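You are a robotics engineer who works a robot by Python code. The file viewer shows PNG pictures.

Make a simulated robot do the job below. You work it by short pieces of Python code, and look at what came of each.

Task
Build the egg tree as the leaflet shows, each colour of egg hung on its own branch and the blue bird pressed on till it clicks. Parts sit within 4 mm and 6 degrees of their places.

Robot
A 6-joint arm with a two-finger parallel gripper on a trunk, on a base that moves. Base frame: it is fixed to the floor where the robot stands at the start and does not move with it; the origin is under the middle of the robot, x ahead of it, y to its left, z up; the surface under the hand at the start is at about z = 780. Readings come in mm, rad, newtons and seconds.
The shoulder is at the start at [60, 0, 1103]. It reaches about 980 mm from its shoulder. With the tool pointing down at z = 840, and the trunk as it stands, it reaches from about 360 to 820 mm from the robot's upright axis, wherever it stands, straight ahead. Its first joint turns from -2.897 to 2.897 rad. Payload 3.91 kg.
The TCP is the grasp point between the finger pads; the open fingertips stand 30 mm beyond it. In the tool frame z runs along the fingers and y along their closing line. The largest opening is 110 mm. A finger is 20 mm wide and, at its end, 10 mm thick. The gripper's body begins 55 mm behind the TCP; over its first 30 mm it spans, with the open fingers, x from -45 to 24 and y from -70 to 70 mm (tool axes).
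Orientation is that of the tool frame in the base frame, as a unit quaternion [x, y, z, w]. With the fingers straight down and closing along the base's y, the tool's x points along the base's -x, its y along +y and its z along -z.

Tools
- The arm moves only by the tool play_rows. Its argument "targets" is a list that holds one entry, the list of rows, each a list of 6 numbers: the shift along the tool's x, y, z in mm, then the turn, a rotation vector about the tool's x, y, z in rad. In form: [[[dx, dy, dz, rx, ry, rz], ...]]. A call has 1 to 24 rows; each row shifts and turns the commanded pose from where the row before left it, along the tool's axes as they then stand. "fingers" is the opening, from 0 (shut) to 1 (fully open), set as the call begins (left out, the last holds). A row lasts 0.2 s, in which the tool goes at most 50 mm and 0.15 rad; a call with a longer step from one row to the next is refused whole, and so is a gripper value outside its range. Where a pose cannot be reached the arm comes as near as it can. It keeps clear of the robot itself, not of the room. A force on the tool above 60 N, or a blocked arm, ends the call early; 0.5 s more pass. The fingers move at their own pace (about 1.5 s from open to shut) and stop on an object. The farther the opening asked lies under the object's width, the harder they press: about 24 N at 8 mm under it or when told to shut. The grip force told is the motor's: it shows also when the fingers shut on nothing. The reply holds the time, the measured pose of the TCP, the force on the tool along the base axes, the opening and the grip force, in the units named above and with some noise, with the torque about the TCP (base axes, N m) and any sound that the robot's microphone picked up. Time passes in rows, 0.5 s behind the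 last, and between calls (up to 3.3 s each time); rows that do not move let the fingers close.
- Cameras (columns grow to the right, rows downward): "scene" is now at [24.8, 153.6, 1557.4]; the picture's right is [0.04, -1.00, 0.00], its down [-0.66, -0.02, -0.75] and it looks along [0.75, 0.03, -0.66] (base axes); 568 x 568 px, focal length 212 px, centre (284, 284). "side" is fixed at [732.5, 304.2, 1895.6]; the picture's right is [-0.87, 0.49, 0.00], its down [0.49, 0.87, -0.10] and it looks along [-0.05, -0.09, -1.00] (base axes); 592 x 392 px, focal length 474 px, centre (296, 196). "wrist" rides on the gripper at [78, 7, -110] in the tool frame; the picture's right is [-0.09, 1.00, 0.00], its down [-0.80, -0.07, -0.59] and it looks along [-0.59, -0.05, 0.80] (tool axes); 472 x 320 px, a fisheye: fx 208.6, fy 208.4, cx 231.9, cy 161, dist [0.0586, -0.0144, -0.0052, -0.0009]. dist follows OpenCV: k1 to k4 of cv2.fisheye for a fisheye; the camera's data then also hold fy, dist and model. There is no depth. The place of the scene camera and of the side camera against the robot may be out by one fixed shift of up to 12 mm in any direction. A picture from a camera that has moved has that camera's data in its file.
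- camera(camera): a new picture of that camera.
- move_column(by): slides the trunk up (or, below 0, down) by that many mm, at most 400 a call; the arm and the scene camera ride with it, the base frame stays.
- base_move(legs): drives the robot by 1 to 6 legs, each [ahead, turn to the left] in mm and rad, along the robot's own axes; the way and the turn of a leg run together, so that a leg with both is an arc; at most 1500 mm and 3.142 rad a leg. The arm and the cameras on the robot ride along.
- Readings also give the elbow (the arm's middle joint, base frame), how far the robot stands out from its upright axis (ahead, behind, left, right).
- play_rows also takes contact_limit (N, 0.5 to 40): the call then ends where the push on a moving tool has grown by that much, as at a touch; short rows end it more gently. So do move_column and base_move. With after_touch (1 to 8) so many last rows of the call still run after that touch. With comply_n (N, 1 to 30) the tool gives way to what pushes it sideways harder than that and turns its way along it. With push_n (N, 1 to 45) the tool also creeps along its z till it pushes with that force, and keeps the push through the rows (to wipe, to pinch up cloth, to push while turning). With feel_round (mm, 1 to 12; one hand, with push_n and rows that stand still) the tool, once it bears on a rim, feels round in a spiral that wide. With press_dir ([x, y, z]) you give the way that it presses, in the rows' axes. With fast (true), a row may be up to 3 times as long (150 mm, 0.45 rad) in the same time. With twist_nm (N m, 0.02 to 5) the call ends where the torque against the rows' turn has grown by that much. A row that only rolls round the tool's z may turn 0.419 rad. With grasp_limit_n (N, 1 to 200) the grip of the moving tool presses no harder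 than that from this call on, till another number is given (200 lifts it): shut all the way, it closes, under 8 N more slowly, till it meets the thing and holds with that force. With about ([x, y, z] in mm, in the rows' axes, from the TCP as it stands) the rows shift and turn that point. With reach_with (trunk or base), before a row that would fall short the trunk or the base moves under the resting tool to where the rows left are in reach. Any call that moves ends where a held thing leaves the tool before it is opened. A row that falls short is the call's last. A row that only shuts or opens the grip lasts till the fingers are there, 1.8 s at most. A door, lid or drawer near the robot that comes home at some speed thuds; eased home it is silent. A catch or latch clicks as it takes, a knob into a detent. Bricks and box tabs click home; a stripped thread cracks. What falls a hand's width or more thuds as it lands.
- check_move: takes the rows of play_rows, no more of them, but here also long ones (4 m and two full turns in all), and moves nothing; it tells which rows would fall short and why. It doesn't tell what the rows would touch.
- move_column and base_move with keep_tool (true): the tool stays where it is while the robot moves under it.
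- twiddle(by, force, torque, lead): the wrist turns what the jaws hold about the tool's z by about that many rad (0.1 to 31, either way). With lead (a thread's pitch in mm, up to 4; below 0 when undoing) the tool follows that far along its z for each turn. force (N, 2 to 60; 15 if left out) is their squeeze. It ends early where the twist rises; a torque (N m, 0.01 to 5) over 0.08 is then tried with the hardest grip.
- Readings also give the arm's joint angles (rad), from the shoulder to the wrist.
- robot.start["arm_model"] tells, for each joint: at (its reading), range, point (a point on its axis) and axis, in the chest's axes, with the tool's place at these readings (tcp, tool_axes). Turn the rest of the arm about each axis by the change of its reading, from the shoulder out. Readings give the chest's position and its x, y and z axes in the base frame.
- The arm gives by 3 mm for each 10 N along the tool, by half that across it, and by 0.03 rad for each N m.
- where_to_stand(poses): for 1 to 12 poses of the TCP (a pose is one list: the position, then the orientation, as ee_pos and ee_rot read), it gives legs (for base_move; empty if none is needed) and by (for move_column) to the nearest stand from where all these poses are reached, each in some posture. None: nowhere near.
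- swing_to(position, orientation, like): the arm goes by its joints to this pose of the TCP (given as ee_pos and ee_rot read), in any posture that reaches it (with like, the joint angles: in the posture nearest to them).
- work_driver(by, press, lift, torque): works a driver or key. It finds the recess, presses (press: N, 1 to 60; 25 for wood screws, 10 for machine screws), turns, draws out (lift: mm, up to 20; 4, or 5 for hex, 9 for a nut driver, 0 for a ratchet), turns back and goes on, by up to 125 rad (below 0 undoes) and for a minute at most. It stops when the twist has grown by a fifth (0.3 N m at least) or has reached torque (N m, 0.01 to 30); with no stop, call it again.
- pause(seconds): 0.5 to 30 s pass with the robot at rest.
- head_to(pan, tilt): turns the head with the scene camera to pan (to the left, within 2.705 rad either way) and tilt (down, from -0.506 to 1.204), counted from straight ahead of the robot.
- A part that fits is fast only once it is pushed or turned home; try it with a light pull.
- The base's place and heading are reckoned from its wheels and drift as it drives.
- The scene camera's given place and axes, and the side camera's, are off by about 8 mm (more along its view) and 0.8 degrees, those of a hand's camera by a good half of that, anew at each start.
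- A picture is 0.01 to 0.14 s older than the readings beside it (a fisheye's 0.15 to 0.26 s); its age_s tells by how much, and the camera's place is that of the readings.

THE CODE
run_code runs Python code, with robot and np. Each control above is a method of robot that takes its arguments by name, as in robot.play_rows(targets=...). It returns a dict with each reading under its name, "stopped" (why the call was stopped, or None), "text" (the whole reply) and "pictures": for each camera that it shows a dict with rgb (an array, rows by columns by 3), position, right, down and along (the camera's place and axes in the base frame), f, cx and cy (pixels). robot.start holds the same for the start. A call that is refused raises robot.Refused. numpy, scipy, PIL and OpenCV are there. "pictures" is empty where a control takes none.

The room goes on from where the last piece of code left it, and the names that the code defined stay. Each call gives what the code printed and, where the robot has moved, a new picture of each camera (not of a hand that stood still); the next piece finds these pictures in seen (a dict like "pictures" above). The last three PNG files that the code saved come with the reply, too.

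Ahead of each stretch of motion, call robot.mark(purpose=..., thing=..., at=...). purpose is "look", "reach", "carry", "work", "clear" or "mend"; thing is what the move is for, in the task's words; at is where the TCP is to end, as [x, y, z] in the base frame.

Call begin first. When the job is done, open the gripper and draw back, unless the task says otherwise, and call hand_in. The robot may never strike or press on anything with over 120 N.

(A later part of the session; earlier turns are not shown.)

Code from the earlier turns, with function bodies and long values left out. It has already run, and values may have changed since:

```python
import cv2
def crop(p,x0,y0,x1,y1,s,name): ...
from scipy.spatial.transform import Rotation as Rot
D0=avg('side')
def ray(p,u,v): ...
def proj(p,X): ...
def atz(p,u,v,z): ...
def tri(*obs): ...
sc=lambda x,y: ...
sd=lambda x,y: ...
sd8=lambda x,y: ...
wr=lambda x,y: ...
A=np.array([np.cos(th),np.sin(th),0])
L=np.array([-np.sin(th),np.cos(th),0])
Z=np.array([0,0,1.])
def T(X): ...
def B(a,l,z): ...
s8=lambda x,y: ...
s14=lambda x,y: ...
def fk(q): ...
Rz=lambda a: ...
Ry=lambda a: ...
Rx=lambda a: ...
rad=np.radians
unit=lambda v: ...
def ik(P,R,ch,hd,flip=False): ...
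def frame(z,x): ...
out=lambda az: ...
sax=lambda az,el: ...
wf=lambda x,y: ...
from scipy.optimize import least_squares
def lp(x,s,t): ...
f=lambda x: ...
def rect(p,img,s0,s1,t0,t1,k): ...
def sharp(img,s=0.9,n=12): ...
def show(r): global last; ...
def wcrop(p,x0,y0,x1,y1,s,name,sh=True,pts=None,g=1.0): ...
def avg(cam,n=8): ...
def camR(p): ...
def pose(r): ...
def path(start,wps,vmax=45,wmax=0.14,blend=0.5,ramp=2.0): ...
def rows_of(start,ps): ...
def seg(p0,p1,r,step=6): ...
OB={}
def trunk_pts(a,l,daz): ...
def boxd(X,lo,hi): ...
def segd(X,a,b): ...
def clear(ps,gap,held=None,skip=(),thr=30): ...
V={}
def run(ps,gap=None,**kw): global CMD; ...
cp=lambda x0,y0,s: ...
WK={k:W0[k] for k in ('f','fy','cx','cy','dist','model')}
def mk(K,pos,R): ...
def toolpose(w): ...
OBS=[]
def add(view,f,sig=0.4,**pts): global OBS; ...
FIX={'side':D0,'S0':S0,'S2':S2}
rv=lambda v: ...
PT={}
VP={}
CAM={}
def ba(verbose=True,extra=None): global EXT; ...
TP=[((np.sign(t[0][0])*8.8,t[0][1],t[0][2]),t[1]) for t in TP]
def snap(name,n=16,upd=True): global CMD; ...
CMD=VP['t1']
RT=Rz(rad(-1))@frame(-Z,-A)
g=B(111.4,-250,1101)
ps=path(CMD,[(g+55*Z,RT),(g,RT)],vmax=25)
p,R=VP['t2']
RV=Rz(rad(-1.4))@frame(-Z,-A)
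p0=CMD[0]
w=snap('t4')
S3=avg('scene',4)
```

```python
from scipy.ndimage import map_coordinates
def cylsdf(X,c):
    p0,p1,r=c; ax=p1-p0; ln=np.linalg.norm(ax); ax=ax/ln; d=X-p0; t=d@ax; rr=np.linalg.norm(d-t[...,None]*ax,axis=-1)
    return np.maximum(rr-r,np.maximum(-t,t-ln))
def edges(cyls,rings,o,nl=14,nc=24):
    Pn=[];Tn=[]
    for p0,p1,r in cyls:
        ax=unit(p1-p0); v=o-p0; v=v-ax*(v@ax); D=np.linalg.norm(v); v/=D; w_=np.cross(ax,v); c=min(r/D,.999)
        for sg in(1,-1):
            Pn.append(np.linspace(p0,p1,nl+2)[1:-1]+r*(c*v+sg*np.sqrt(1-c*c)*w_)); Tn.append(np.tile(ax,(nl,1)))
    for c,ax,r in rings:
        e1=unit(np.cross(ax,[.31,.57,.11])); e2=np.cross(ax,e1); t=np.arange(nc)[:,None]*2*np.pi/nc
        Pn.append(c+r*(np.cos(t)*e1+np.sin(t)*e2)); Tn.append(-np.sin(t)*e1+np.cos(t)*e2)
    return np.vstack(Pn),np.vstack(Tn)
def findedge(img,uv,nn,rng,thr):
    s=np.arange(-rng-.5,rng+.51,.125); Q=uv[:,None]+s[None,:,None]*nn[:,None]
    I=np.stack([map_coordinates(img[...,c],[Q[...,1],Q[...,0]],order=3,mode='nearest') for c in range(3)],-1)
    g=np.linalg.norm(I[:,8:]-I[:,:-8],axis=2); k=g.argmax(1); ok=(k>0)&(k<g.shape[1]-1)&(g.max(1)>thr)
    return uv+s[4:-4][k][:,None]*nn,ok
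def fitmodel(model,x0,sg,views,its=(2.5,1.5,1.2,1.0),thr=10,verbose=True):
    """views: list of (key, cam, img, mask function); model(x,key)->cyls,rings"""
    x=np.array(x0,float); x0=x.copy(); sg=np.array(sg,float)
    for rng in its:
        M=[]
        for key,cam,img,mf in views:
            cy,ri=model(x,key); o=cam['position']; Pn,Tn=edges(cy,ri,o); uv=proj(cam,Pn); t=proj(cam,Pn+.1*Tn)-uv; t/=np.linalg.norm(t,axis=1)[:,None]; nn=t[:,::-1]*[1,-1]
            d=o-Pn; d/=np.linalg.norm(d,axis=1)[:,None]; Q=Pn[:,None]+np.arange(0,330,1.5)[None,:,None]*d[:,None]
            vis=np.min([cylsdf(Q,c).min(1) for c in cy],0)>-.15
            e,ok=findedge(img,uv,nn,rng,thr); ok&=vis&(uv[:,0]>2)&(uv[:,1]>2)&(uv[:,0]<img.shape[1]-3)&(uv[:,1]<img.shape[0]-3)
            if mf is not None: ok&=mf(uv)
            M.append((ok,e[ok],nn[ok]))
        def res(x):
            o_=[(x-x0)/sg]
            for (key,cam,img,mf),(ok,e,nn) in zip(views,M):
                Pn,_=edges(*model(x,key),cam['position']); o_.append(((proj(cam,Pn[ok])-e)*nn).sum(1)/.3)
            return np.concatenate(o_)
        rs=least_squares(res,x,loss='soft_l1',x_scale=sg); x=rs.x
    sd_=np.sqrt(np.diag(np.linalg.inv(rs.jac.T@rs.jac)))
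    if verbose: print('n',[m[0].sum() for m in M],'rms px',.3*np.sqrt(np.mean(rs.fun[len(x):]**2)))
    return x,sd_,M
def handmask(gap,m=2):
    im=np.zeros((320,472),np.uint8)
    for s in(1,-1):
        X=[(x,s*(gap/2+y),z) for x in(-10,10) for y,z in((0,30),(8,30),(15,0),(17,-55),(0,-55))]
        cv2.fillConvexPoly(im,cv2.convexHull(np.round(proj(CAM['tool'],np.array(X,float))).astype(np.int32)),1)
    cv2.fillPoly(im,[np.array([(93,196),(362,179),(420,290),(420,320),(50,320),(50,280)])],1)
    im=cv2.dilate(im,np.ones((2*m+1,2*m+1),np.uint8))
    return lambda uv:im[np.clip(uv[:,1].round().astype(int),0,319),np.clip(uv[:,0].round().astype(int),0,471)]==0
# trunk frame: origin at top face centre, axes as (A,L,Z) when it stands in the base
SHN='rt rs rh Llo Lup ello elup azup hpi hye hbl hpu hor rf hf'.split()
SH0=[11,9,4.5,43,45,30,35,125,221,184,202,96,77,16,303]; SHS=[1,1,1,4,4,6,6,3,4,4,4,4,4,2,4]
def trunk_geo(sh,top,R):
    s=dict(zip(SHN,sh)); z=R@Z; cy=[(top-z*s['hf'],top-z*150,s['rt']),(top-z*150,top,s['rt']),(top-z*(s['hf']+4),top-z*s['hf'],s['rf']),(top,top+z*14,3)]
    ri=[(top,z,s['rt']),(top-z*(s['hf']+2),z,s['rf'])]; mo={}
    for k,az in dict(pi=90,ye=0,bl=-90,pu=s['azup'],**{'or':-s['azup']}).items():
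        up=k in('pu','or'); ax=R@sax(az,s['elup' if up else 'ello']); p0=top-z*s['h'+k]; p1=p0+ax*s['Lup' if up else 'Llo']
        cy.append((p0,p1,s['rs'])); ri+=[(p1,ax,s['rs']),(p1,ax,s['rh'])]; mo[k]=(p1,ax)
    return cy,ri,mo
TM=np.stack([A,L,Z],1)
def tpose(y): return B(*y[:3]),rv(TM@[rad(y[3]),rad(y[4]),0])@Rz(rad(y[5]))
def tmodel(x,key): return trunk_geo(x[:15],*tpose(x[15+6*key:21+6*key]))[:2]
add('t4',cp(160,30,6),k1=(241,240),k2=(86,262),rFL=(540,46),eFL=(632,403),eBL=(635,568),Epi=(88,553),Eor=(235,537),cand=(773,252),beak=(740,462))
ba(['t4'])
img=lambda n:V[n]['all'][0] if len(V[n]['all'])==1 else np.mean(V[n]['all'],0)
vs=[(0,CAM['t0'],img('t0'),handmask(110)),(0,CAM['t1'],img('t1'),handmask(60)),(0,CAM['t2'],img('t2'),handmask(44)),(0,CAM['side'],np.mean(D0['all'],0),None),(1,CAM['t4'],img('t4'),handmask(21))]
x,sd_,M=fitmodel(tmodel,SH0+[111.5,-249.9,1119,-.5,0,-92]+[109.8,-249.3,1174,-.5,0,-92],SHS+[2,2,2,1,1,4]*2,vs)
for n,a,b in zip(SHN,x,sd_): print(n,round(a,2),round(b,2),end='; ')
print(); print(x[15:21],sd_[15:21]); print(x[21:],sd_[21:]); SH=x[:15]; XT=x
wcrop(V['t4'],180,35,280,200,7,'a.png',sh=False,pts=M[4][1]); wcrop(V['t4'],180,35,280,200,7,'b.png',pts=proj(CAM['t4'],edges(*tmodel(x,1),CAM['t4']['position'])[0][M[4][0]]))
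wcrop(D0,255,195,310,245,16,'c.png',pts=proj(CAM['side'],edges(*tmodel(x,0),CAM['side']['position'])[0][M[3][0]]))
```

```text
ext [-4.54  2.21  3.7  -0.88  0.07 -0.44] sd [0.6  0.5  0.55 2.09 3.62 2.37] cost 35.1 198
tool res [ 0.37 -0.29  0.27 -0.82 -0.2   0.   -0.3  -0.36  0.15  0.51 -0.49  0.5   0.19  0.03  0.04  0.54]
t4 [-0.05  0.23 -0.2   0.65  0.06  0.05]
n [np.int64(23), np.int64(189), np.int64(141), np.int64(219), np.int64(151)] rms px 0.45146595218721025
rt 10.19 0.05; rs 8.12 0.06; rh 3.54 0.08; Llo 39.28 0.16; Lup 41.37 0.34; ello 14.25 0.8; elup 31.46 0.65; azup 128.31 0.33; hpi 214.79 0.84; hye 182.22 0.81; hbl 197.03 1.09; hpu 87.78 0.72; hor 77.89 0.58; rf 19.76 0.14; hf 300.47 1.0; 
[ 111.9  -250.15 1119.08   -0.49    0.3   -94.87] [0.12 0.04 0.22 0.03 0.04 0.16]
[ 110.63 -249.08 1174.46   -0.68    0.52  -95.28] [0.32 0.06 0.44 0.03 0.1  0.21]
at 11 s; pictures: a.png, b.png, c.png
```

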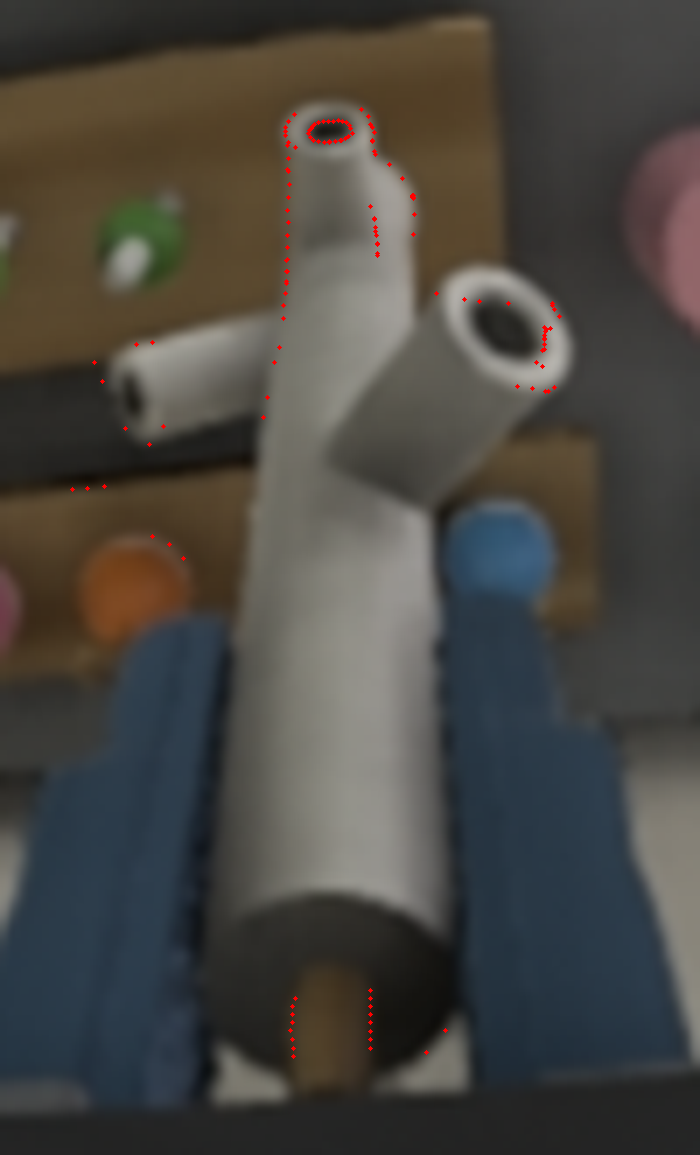

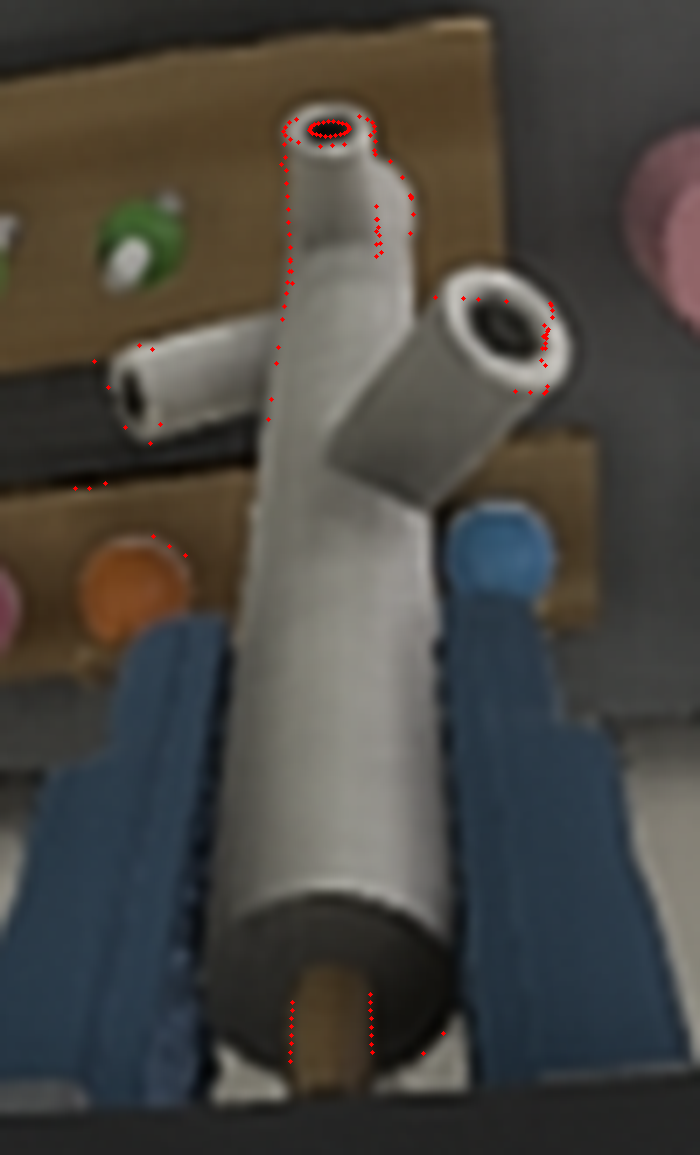

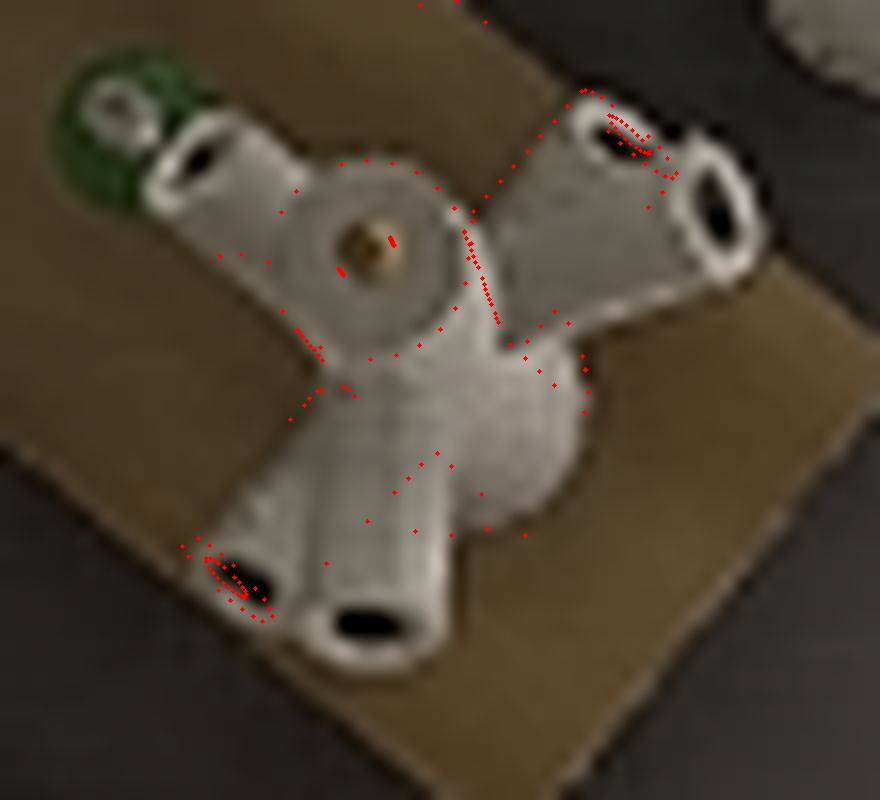

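```python
x,sd_,M=fitmodel(tmodel,SH0+[111.5,-249.9,1119,-.5,0,88]+[110.2,-249.3,1174,-.5,0,88],SHS+[2,2,2,1,1,4]*2,vs,its=(2.5,2,1.5,1.2,1,1))
for n,a,b in zip(SHN,x,sd_): print(n,round(a,2),round(b,2),end='; ')
print(); print(x[15:21],sd_[15:21]); print(x[21:],sd_[21:]); SH=x[:15]; XT=x
wcrop(V['t1'],180,35,280,140,9,'a.png',pts=proj(CAM['t1'],edges(*tmodel(x,0),CAM['t1']['position'])[0][M[1][0]])); wcrop(V['t4'],180,35,280,200,7,'b.png',pts=proj(CAM['t4'],edges(*tmodel(x,1),CAM['t4']['position'])[0][M[4][0]]))
wcrop(D0,255,195,310,245,16,'c.png',pts=proj(CAM['side'],edges(*tmodel(x,0),CAM['side']['position'])[0][M[3][0]]))
```

```text
n [np.int64(72), np.int64(315), np.int64(256), np.int64(333), np.int64(229)] rms px 0.4045504791081262
rt 10.33 0.05; rs 8.17 0.03; rh 4.2 0.05; Llo 38.07 0.1; Lup 43.03 0.2; ello 13.74 0.53; elup 30.6 0.41; azup 125.22 0.11; hpi 210.11 0.95; hye 175.56 0.44; hbl 193.52 0.63; hpu 94.81 0.4; hor 74.13 0.43; rf 16.84 0.07; hf 306.85 0.87; 
[ 111.55 -250.02 1120.      0.04    0.27   89.14] [0.08 0.04 0.17 0.02 0.03 0.08]
[ 111.1  -249.06 1175.37   -0.02    0.4    89.07] [0.2  0.05 0.33 0.02 0.07 0.13]
at 11 s; pictures: a.png, b.png, c.png
```

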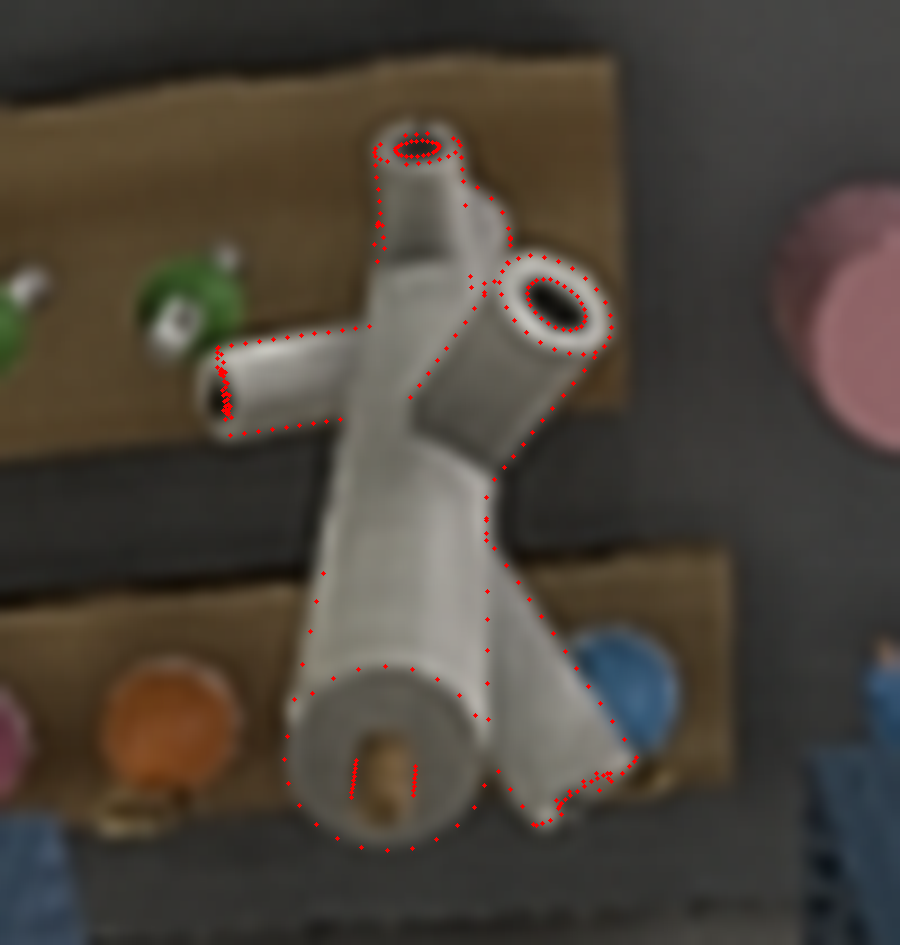

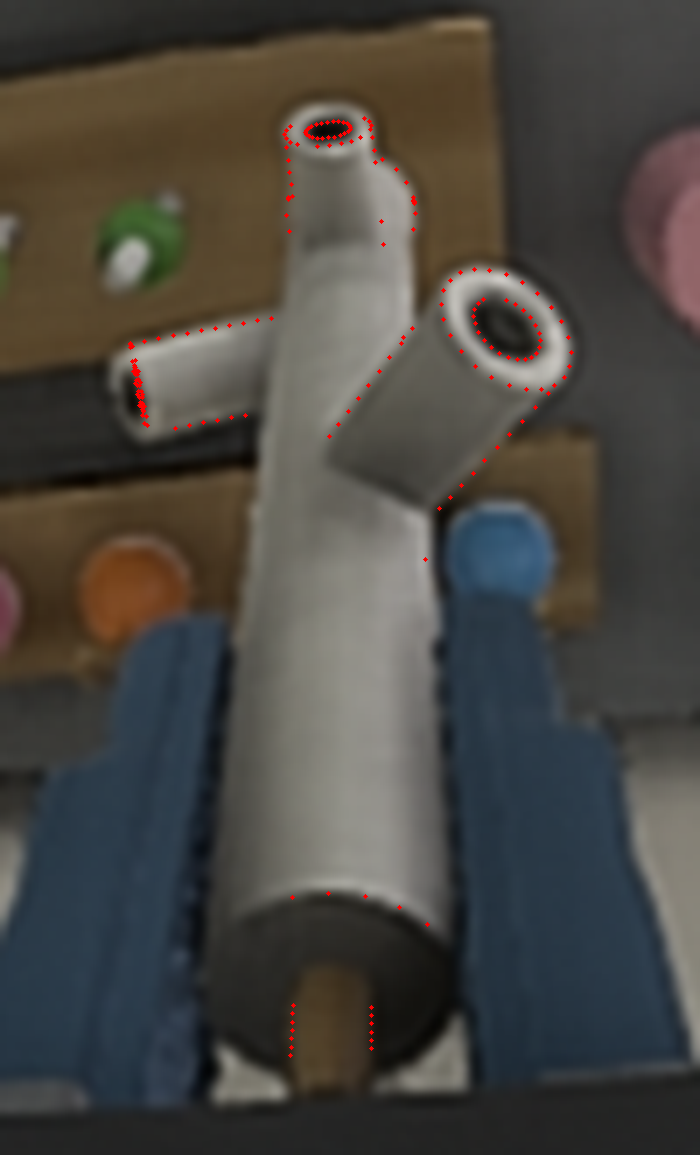

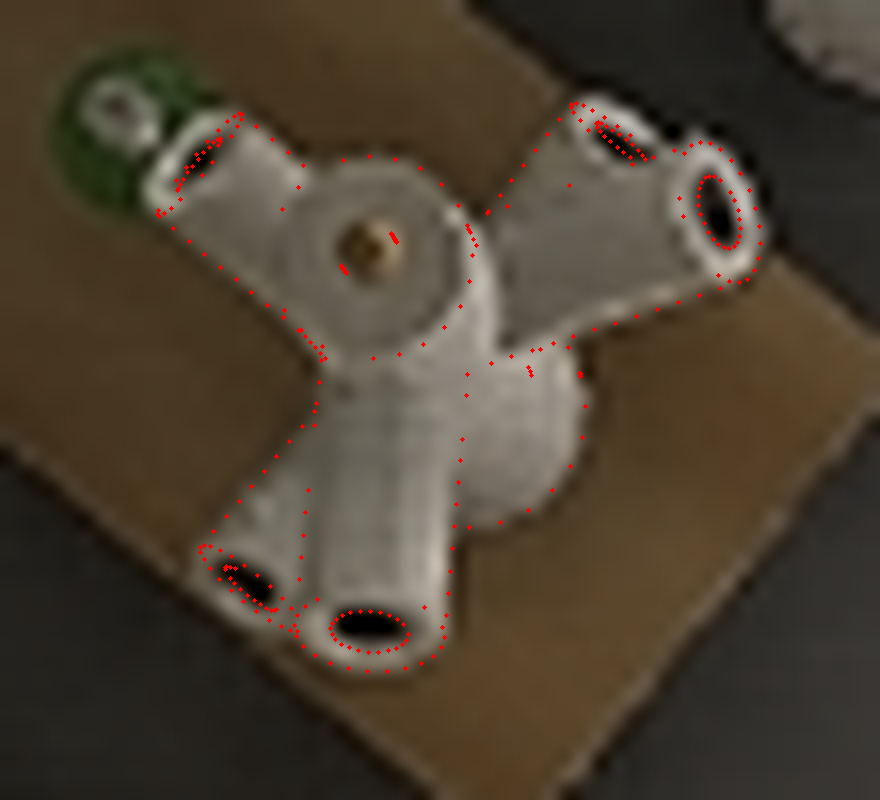

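```python
def edges(cyls,rings,o,nl=14,nc=24):
    Pn=[];Nn=[];Tn=[];pol=[]
    for c_ in cyls:
        p0,p1,r=c_[:3]
        ax=unit(p1-p0); v=o-p0; v=v-ax*(v@ax); D=np.linalg.norm(v); v/=D; w_=np.cross(ax,v); c=min(r/D,.999)
        for sg in(1,-1):
            n=c*v+sg*np.sqrt(1-c*c)*w_
            Pn.append(np.linspace(p0,p1,nl+2)[1:-1]+r*n); Tn.append(np.tile(ax,(nl,1))); Nn.append(np.tile(n,(nl,1))); pol+=[c_[3] if len(c_)>3 else 1]*nl
    for c,ax,r,pl in rings:
        e1=unit(np.cross(ax,[.31,.57,.11])); e2=np.cross(ax,e1); t=np.arange(nc)[:,None]*2*np.pi/nc; n=np.cos(t)*e1+np.sin(t)*e2
        Pn.append(c+r*n); Nn.append(n); Tn.append(-np.sin(t)*e1+np.cos(t)*e2); pol+=[pl]*nc
    return np.vstack(Pn),np.vstack(Tn),np.vstack(Nn),np.array(pol)
def findedge(img,uv,nn,pol,rng,thr):
    s=np.arange(-rng-.5,rng+.51,.125); Q=uv[:,None]+s[None,:,None]*nn[:,None]
    I=np.stack([map_coordinates(img[...,c],[Q[...,1],Q[...,0]],order=3,mode='nearest') for c in range(3)],-1)
    d=I[:,:-8]-I[:,8:]; g=np.where(pol[:,None]==0,np.linalg.norm(d,axis=2),pol[:,None]*d.sum(2)/1.73); k=g.argmax(1); ok=(k>0)&(k<g.shape[1]-1)&(g.max(1)>thr)&(pol!=9)
    return uv+s[4:-4][k][:,None]*nn,ok
def fitmodel(model,x0,sg,views,its=(2,1.5,1.2,1.0),thr=10,verbose=True):
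    x=np.array(x0,float); x0=x.copy(); sg=np.array(sg,float)
    for rng in its:
        M=[]
        for key,cam,img_,mf in views:
            cy,ri=model(x,key); o=cam['position']; Pn,Tn,Nn,pol=edges(cy,ri,o); uv=proj(cam,Pn); t=proj(cam,Pn+.1*Tn)-uv; t/=np.linalg.norm(t,axis=1)[:,None]; nn=t[:,::-1]*[1,-1]
            nn*=np.sign(((proj(cam,Pn+.1*Nn)-uv)*nn).sum(1))[:,None]
            d=o-Pn; d/=np.linalg.norm(d,axis=1)[:,None]; Q=Pn[:,None]+np.arange(0,330,1.5)[None,:,None]*d[:,None]
            vis=np.min([cylsdf(Q,c[:3]).min(1) for c in cy],0)>-.15 if cy else True
            e,ok=findedge(img_,uv,nn,pol,rng,thr); ok&=vis&(uv[:,0]>2)&(uv[:,1]>2)&(uv[:,0]<img_.shape[1]-3)&(uv[:,1]<img_.shape[0]-3)
            if mf is not None: ok&=mf(uv)
            M.append((ok,e[ok],nn[ok]))
        def res(x):
            o_=[(x-x0)/sg]
            for (key,cam,img_,mf),(ok,e,nn) in zip(views,M):
                Pn=edges(*model(x,key),cam['position'])[0]; o_.append(((proj(cam,Pn[ok])-e)*nn).sum(1)/.25)
            return np.concatenate(o_)
        rs=least_squares(res,x,loss='soft_l1',x_scale=sg,max_nfev=15); x=rs.x
    sd_=np.sqrt(np.diag(np.linalg.inv(rs.jac.T@rs.jac)))
    if verbose: print('n',[int(m[0].sum()) for m in M],'rms px',.25*np.sqrt(np.mean(rs.fun[len(x):]**2)))
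    return x,sd_,M
SHN='rt rs rh Rlo Rup ello elup azup hpi hye hbl hpu hor rf hf r2 r3 r4'.split(); NS=len(SHN)
SH0=[10.4,8.2,4.2,38,37,26,32,125,201,164,183,72.5,52,16.8,305,11.5,12.5,13.5]; SHS=[1,1,1,3,3,6,6,3,3,3,3,3,3,2,3,1.5,1.5,1.5]
def trunk_geo(sh,top,R):
    s=dict(zip(SHN,sh)); z=R@Z
    cy=[(top-z*s['hf'],top-z*230,s['r4']),(top-z*230,top-z*154,s['r3']),(top-z*154,top-z*77,s['r2']),(top-z*77,top,s['rt'],0),(top-z*(s['hf']+4),top-z*s['hf'],s['rf']),(top,top+z*14,3,0)]
    ri=[(top,z,s['rt'],0),(top-z*(s['hf']+2),z,s['rf'],1)]; mo={}
    for k,az in dict(pi=90,ye=0,bl=-90,pu=s['azup'],**{'or':-s['azup']}).items():
        up=k in('pu','or'); el=s['elup' if up else 'ello']; ax=R@sax(az,el); rr=s['Rup' if up else 'Rlo']; p1=top-z*s['h'+k]+R@out(az)*rr; p0=p1-ax*rr/np.cos(rad(el))
        cy.append((p0,p1,s['rs'])); ri+=[(p1,ax,s['rs'],1),(p1,ax,s['rh'],-1)]; mo[k]=(p1,ax)
    return cy,ri,mo
def tmodel(x,key): return trunk_geo(x[:NS],*tpose(x[NS+6*key:NS+6+6*key]))[:2]
x,sd_,M=fitmodel(tmodel,SH0+[111.5,-250,1120,0,.2,89]+[111,-249.1,1175.3,0,.3,89],SHS+[2,2,2,1,1,4]*2,vs)
for n,a,b in zip(SHN,x,sd_): print(n,round(a,2),round(b,2),end='; ')
print(); print(x[NS:NS+6],sd_[NS:NS+6]); print(x[NS+6:],sd_[NS+6:]); SH=x[:NS]; XT=x
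wcrop(V['t4'],180,35,280,200,7,'b.png',pts=proj(CAM['t4'],edges(*tmodel(x,1),CAM['t4']['position'])[0][M[4][0]]))
wcrop(D0,255,195,310,245,16,'c.png',pts=proj(CAM['side'],edges(*tmodel(x,0),CAM['side']['position'])[0][M[3][0]]))
```

```text
n [97, 349, 315, 373, 279] rms px 0.35478230392406046
rt 10.43 0.04; rs 8.27 0.03; rh 3.88 0.04; Rlo 36.92 0.05; Rup 36.85 0.05; ello 33.93 0.42; elup 32.02 0.38; azup 125.22 0.09; hpi 202.36 0.6; hye 161.53 0.22; hbl 181.11 0.53; hpu 73.78 0.29; hor 52.27 0.22; rf 16.9 0.06; hf 307.35 0.72; r2 12.04 0.06; r3 13.39 0.09; r4 15.35 0.1; 
[ 111.49 -250.1  1120.17    0.05    0.28   88.89] [0.07 0.04 0.15 0.01 0.03 0.06]
[ 110.68 -249.08 1176.13   -0.05    0.23   88.54] [0.17 0.05 0.28 0.02 0.05 0.1 ]
at 11 s; pictures: b.png, c.png
```

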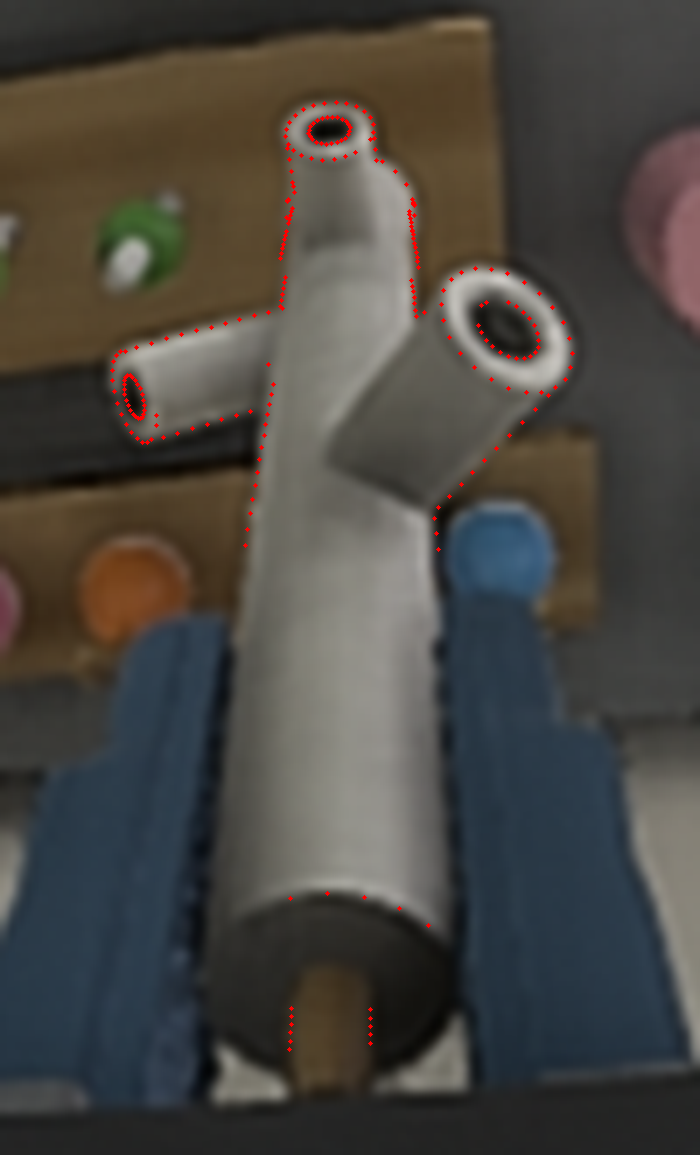

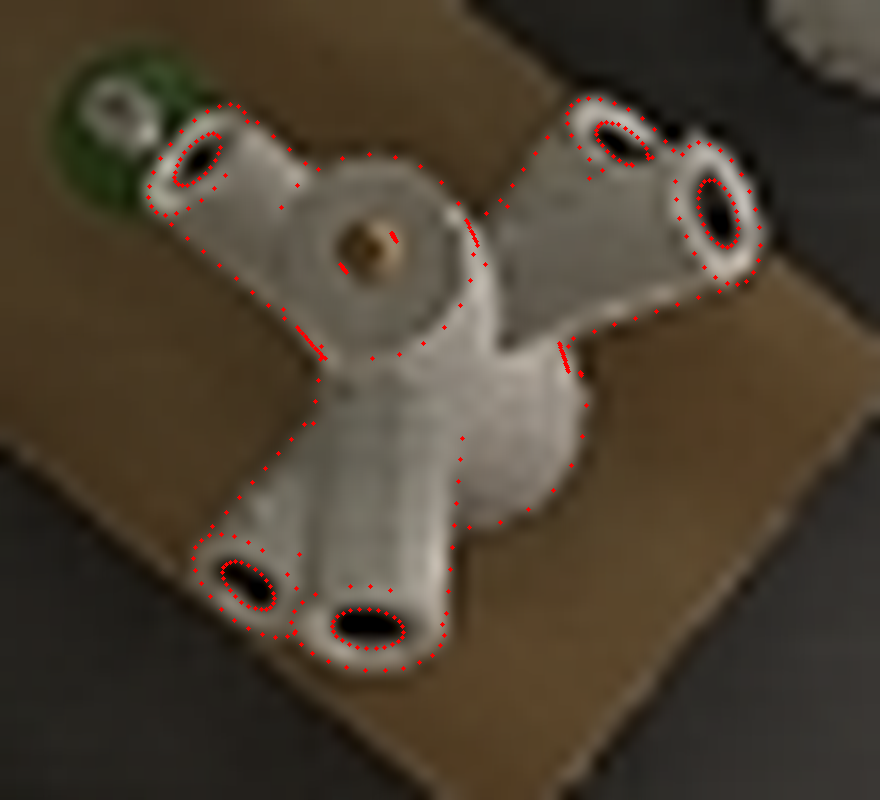

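```python
p,R=VP['t4']; top,Rt=tpose(XT[NS+6:]); GP=R.T@(top-p); GR=R.T@Rt; print('trunk in tool',GP,GR@Z)
def tool_for_trunk(a,l,ztop,yaw):
    R=Rz(rad(yaw))@GR.T; return B(a,l,ztop)-R@GP,R
tg=tool_for_trunk(0,-11.3,1120+36,-1.1)
OB.pop('trunk'); held=seg(np.array([0,0,0.]),np.array([0,0,305.]),17)
mid=(B(15,-45,1156),Rz(rad(12))@tg[1])
ps=path(CMD,[mid,tg],vmax=35); clear(ps,21,held,thr=40)
```

```text
trunk in tool [  0.21   0.   -21.45] [-0.01  0.   -1.  ]
rows 14 near: {('b1', 'held'): (20, 0), ('rack', 'held'): (18, 0), ('candle', 'held'): (24, 5), ('table', 'held'): (33, 13)}
  joint margin [2.45 1.52 0.79 2.85 0.93 0.98] max step [0.04 0.02 0.04 0.   0.02 0.17] min q5 0.94
at 11 s; pictures: none, as the robot has not moved
```

```python
r=run(ps); w=snap('t5'); S4=avg('scene',4)
wcrop(w,0,0,472,240,3,'a.png',g=1.2,pts=[proj(CAM['t5'],X) for X in PT.values()]); wcrop(w,160,10,300,130,9,'b.png',g=1.2); wcrop(S4,240,230,320,380,8,'c.png')
```

```text
t 14.0 stop None T [  -0.67  -11.17 1132.8 ] F [0.2, -1.2, -0.5] M [-0.02, -0.04, -0.01] gap 20.5 24.4 q [-0.414, 0.426, 0.0, 1.777, -0.009, 0.939, 2.018]
    {"joints allow a turn about the tool's z of": [0.873, -4.887]}
   err vs cmd (tool) [ 0.45 -0.77  1.74] [ 2.59 -0.75 -3.76]
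   fused [  -0.61  -10.76 1133.26] vs cmd [ 0.86 -0.72  1.29] [ 2.09 -1.95 -4.07]
at 14 s; pictures: scene, wrist, side, a.png, b.png, c.png
```

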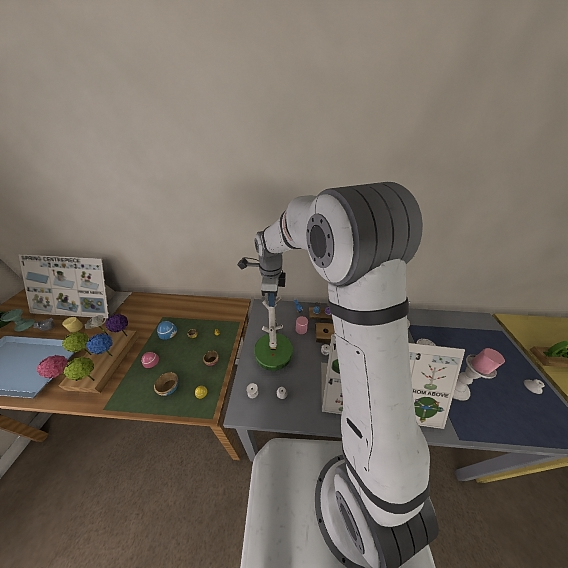

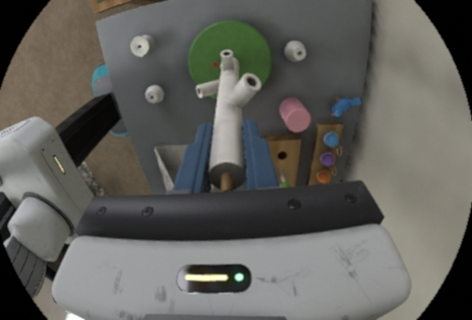

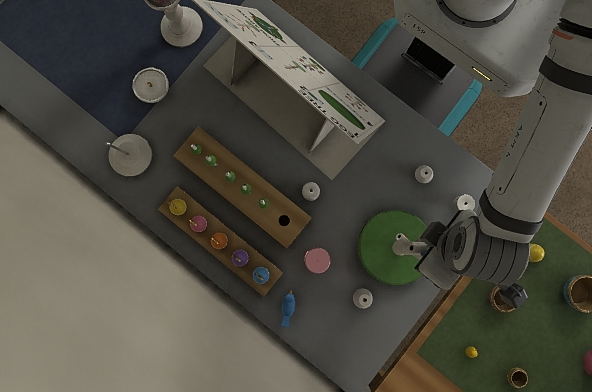

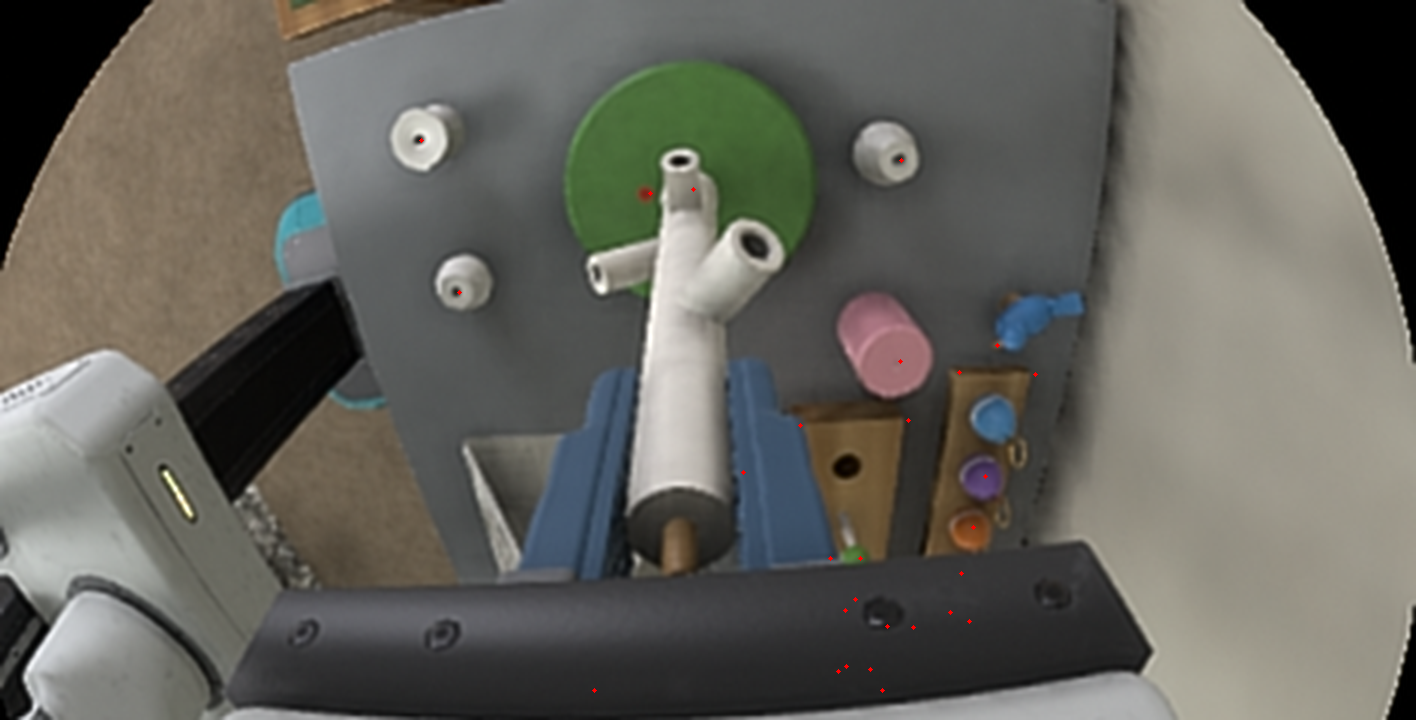

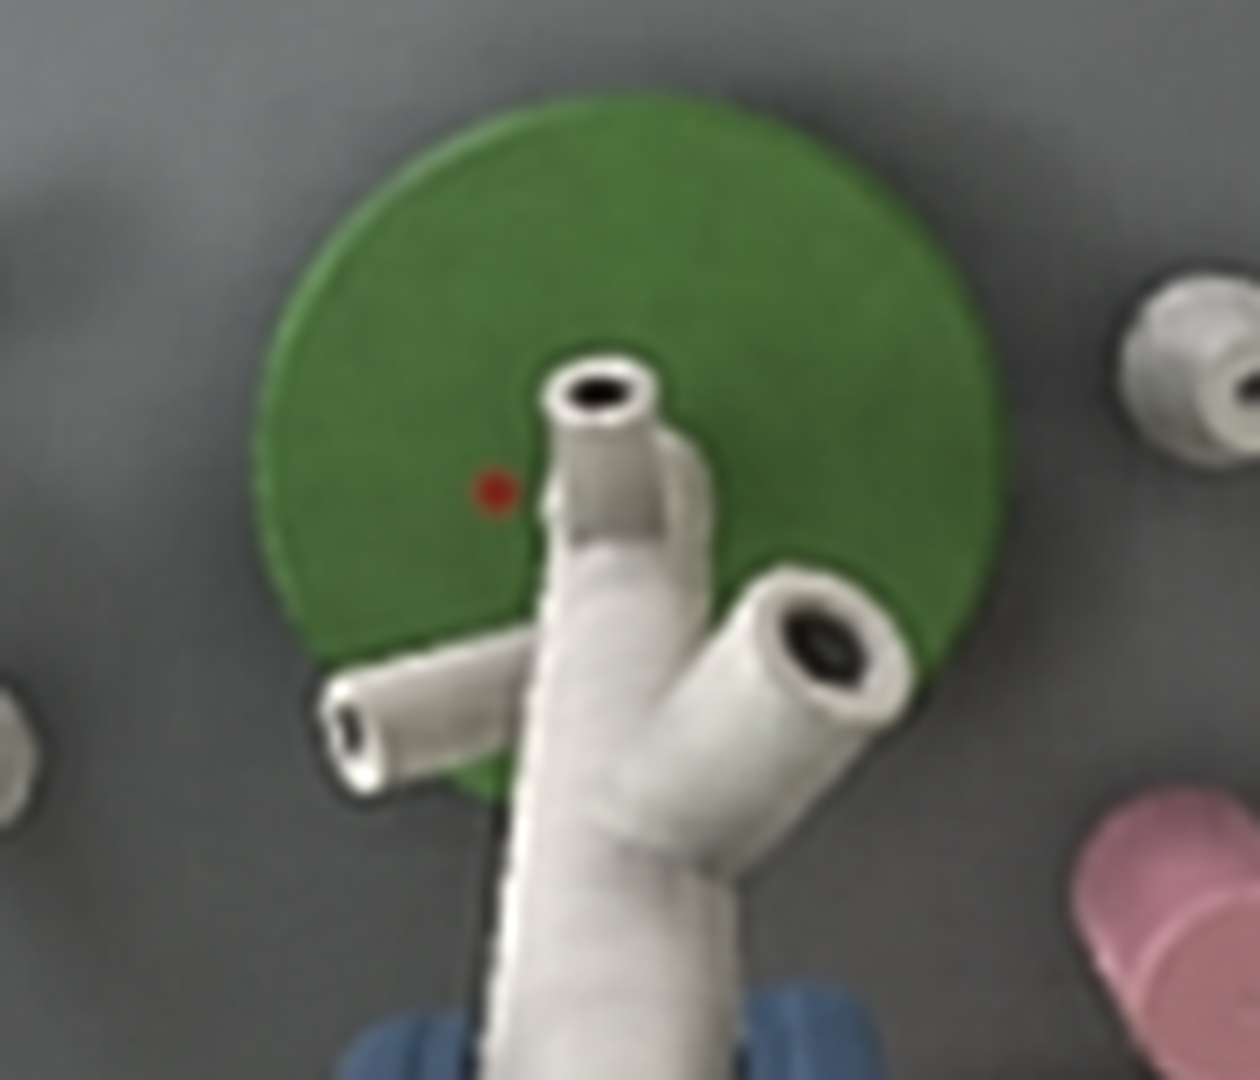

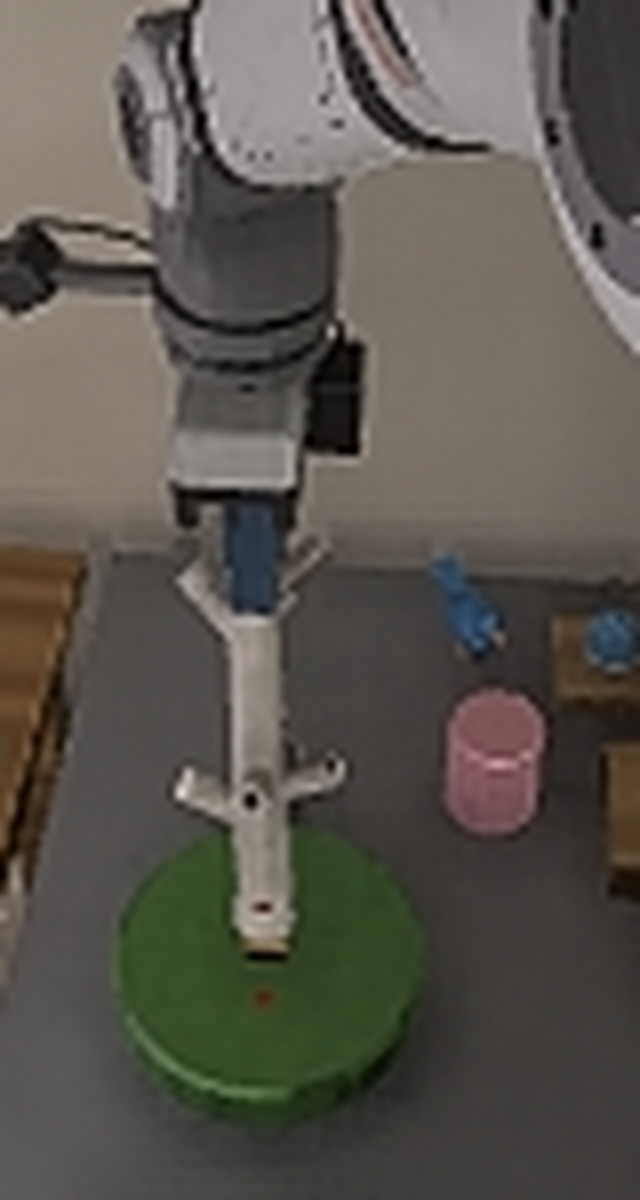

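```python
D3=avg('side',4)
def blob(im,uv,r=2.2,sign=-1,ch=None):
    g=im.sum(2) if ch is None else im@np.array(ch,float); uv=np.array(uv,float)
    o=np.arange(-6,6.01,.25); du,dv=np.meshgrid(o,o); rr=np.hypot(du,dv)
    for i in range(10):
        I=sign*map_coordinates(g,[uv[1]+dv,uv[0]+du],order=3,mode='nearest'); bg=np.median(I[(rr>r-.4)&(rr<r+.4)]); m=I[rr<r].max(); w_=np.clip(I-(bg+.35*(m-bg)),0,None)*(rr<r)
        uv+=[(w_*du).sum()/w_.sum(),(w_*dv).sum()/w_.sum()]
    return uv
add('t5',cp(0,0,3),0.4,v1=(457,291),v2=(418,139),v3=(899,160),cand=(898,361),beak=(997,346),Ebl=(994,418),Epu=(982,477),Eor=(970,529),rhole=(846,466),rBL=(906,417),eBL=(1032,372))
add('t5',cp(160,10,9),0.3,dot=(496,492))
ident=lambda x,y:np.array([x,y])
add('side',ident,rhole=blob(D3['all'][0],(284,220.5),5.9))
def imgof(v): return np.mean((FIX[v] if v in FIX else V[v])['all'],0)
for i,o in enumerate(OBS):
    if o[1] in('v1','v2','v3','v4','dot') and o[0] not in('S0','S2'):
        uv=blob(imgof(o[0]),o[2],2.2) if o[1]!='dot' else blob(imgof(o[0]),o[2],3.6,1,[1,-1,0])
        print(o[0],o[1],uv-o[2],end='; '); OBS[i]=(o[0],o[1],uv,0.25)
print(); ba(['t5','hole','dot','rhole','ttop','k1','k2','k3','k4','k5'])
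def bmodel(x,key):
    c=B(x[0],x[1],x[2]); return [],[(c-Z*2,Z,x[3],0),(c-Z*2.01,-Z,x[3],0),(c+Rz(rad(x[4]))@(-A)*x[5],Z,x[6],0)]
for v in ['t5','t4','t2','t1','side']:
    xb,sb,M=fitmodel(bmodel,[0,-11.5,810,85,-1,29,5],[3,3,.01,3,5,3,1],[(0,CAM[v],imgof(v),None)],thr=6,verbose=False); print(v,xb,sb)
x,sd_,M=fitmodel(lambda x,k:trunk_geo(SH,*tpose(x))[:2],[-.6,-10.6,1154.7,0,0,-1],[2,2,2,1,1,3],[(0,CAM['t5'],img('t5'),handmask(21))]); print(x,sd_)
top,Rt=tpose(x); print('tenon tip',T(top-Rt@Z*333))
```

```text
side dot [ 0.13 -0.06]; side v1 [0.05 0.1 ]; side v2 [0.19 0.16]; side v3 [0.34 0.03]; side v4 [0.21 0.36]; t0 dot [0.12 0.12]; t0 v1 [0.02 0.07]; t0 v2 [ 0.08 -0.18]; t0 v3 [-0.04  0.15]; t0 v4 [-0.11  0.27]; t1 v3 [0.32 0.25]; t1 v4 [0.12 0.12]; t2 v3 [ 0.71 -0.09]; t2 v4 [0.22 0.08]; t5 v1 [-0.37  0.36]; t5 v2 [0.17 0.32]; t5 v3 [ 0.03 -0.21]; t5 dot [0.1  0.07]; 
ext [-4.61  1.84  3.54 -2.49  1.23 -2.33] sd [0.52 0.33 0.48 1.24 2.32 1.62] cost 43.8 220
tool res [ 0.42 -0.29  0.27 -0.81 -0.19  0.09 -0.33 -0.28  0.17  0.48 -0.52  0.5   0.14  0.16 -0.04  0.65]
t5 [ 0.1   0.03  0.01  0.09 -0.14  0.6 ]
dot [-30.2  -11.39 811.52] [0.75 0.64 1.63]
hole [ -0.92 -11.53 810.87] [0.84 0.89 1.95]
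k1 [ 109.19 -304.76  866.07] [0.74 0.63 1.92]
k2 [ 107.89 -354.24  867.79] [0.81 0.72 1.88]
k3 [ 107.23 -403.89  836.13] [1.   0.91 2.21]
k4 [ 106.44 -453.84  867.57] [1.02 0.96 1.85]
k5 [ 106.1  -503.85  836.81] [1.16 1.15 2.12]
rhole [ 108.66 -249.61  808.6 ] [1.   1.13 2.9 ]
ttop [ 111.2  -249.98 1119.25] [0.85 0.41 1.29]
t5 [ -2.04 -10.67 810.    83.48   1.97  28.67   4.16] [0.15 0.19 0.01 0.13 0.49 0.21 0.11]
t4 [ -3.33 -11.97 810.    85.45  -1.    29.     5.  ] [0.56 0.24 0.01 0.34 5.   3.   1.  ]
t2 [ -2.89 -12.96 810.    84.93  -1.    29.     5.  ] [0.51 0.27 0.01 0.33 5.   3.   1.  ]
t1 [ -0.71 -11.98 810.    84.46  -1.    29.     5.  ] [0.44 0.26 0.01 0.28 5.   3.   1.  ]
side [ -0.67 -11.07 810.    81.05   0.51  29.34   4.52] [0.13 0.15 0.01 0.1  0.46 0.22 0.13]
n [273] rms px 0.32960187300845484
[  -0.87  -10.84 1154.07    0.13    0.     -0.27] [0.05 0.13 0.22 0.04 0.02 0.08]
tenon tip [ -0.88 -10.07 821.07]
at 14 s; pictures: none, as the robot has not moved
```

```python
def fit_hole(v,blur):
    cam=CAM[v]; im=imgof(v)[...,1]; c=proj(cam,PT['hole']).round().astype(int); n=8; k=5
    v0=max(c[1]-n,0); u0=c[0]-n; patch=im[v0:c[1]+n+1,u0:c[0]+n+1]
    us=u0-.5+(np.arange(patch.shape[1]*k)+.5)/k; vs_=v0-.5+(np.arange(patch.shape[0]*k)+.5)/k
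    G=np.array([[T(atz(cam,u,v_,811))[:2] for u in us] for v_ in vs_])
    def res(x):
        d=G-x[:2]; c_,s=np.cos(rad(x[2])),np.sin(rad(x[2])); a=d[...,0]*c_+d[...,1]*s; l=-d[...,0]*s+d[...,1]*c_
        sdf=np.maximum(abs(a)-x[3],abs(l)-(x[4]-x[5]*a)); m=1/(1+np.exp(np.clip(sdf/.15,-40,40)))
        m=cv2.GaussianBlur(m,(0,0),abs(x[8])*k)[k//2::k,k//2::k]
        return (x[6]*(1-m)+x[7]*m-patch).ravel()
    rs=least_squares(res,[0,-11.5,0,8,9.5,.35,np.median(patch),5,blur]); print(v,rs.x,np.sqrt(np.mean(rs.fun**2)).round(1))
for v in['side','t0','t1','t2','t4']: fit_hole(v,.5 if v=='side' else .9)
```

```text
side [ -0.08 -11.54  -0.1    7.9    8.79   0.36  75.71   6.29   0.22] 4.9
t0 [ -0.38 -11.23   1.38   6.95   8.13   0.41  85.4    9.15   0.9 ] 1.9
t1 [  0.02 -11.27  -1.08   7.36   8.71   0.41  84.03  11.88   0.8 ] 2.1
t2 [  0.25 -11.41   0.15   7.57   8.66   0.36  84.31  10.68   0.83] 2.0
t4 [  0.01 -10.32  -0.51   7.41   8.63   0.42  85.26   9.25   0.82] 1.6
at 14 s; pictures: none, as the robot has not moved
```

```python
p0,R0=CMD; p1=p0+.4*A-1.0*L
r=run([(p1-Z*h,R0) for h in (2,5,8,11,14,18,22,26,30,33,36,38)],contact_limit=5)
w=snap('t6'); S5=avg('scene',4)
wcrop(w,160,10,300,200,6,'b.png',g=1.2); wcrop(S5,240,280,320,380,9,'c.png')
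```

```text
t 17.1 stop stopped in row 12: the force on the tool changed by as much as was asked; the commanded pose now lies on the row's line, as far along as the tool got T [   0.75  -11.65 1099.1 ] F [-0.5, 0.1, 1.2] M [0.03, -0.03, 0.02] gap 20.5 23.8 q [-0.412, 0.468, 0.0, 1.813, -0.009, 0.86, 2.014]
    {"joints allow a turn about the tool's z of": [0.873, -4.887], 'stopped in row 12': "the force on the tool changed by as much as was asked; the commanded pose now lies on the row's line, as far along as the tool got"}
t: 17.1
ee_pos: [544.1, 412.5, 1099.1]
ee_rot: [0.563, 0.826, 0.0, 0.004]
wrist_force: [-0.5, 0.1, 1.2]
ft_torque: [0.03, -0.03, 0.02]
finger_gap: 20.5
finger_force: 23.8
joint angles: [-0.412, 0.468, 0.0, 1.813, -0.009, 0.86, 2.014]
elbow: [332.6, 190.2, 1517.2]
joints allow a turn about the tool's z of: [0.873, -4.887]
trunk travel left (down, up): [-603.0, 7.0]
robot x, y, heading: [129.0, 11.6, 0.4]
stands out: [593.0, 260.0, 311.0, 263.0]
chest position: [130.4, 11.7, 1178.0]
chest axes: [[0.9208, 0.3901, -0.0001], [-0.3901, 0.9208, 0.0], [0.0001, 0.0001, 1.0]]
head pan, tilt: [0.037, 0.717]
stopped in row 12: the force on the tool changed by as much as was asked; the commanded pose now lies on the row's line, as far along as the tool got
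   err vs cmd (tool) [ 0.09  0.97 -3.84] [-2.29  0.68 -1.34]
   fused [   0.06  -11.92 1099.58] vs cmd [-0.28 -0.68 -0.48] [ 1.31 -0.32 -0.98]
at 17 s; pictures: scene, wrist, side, b.png, c.png
```

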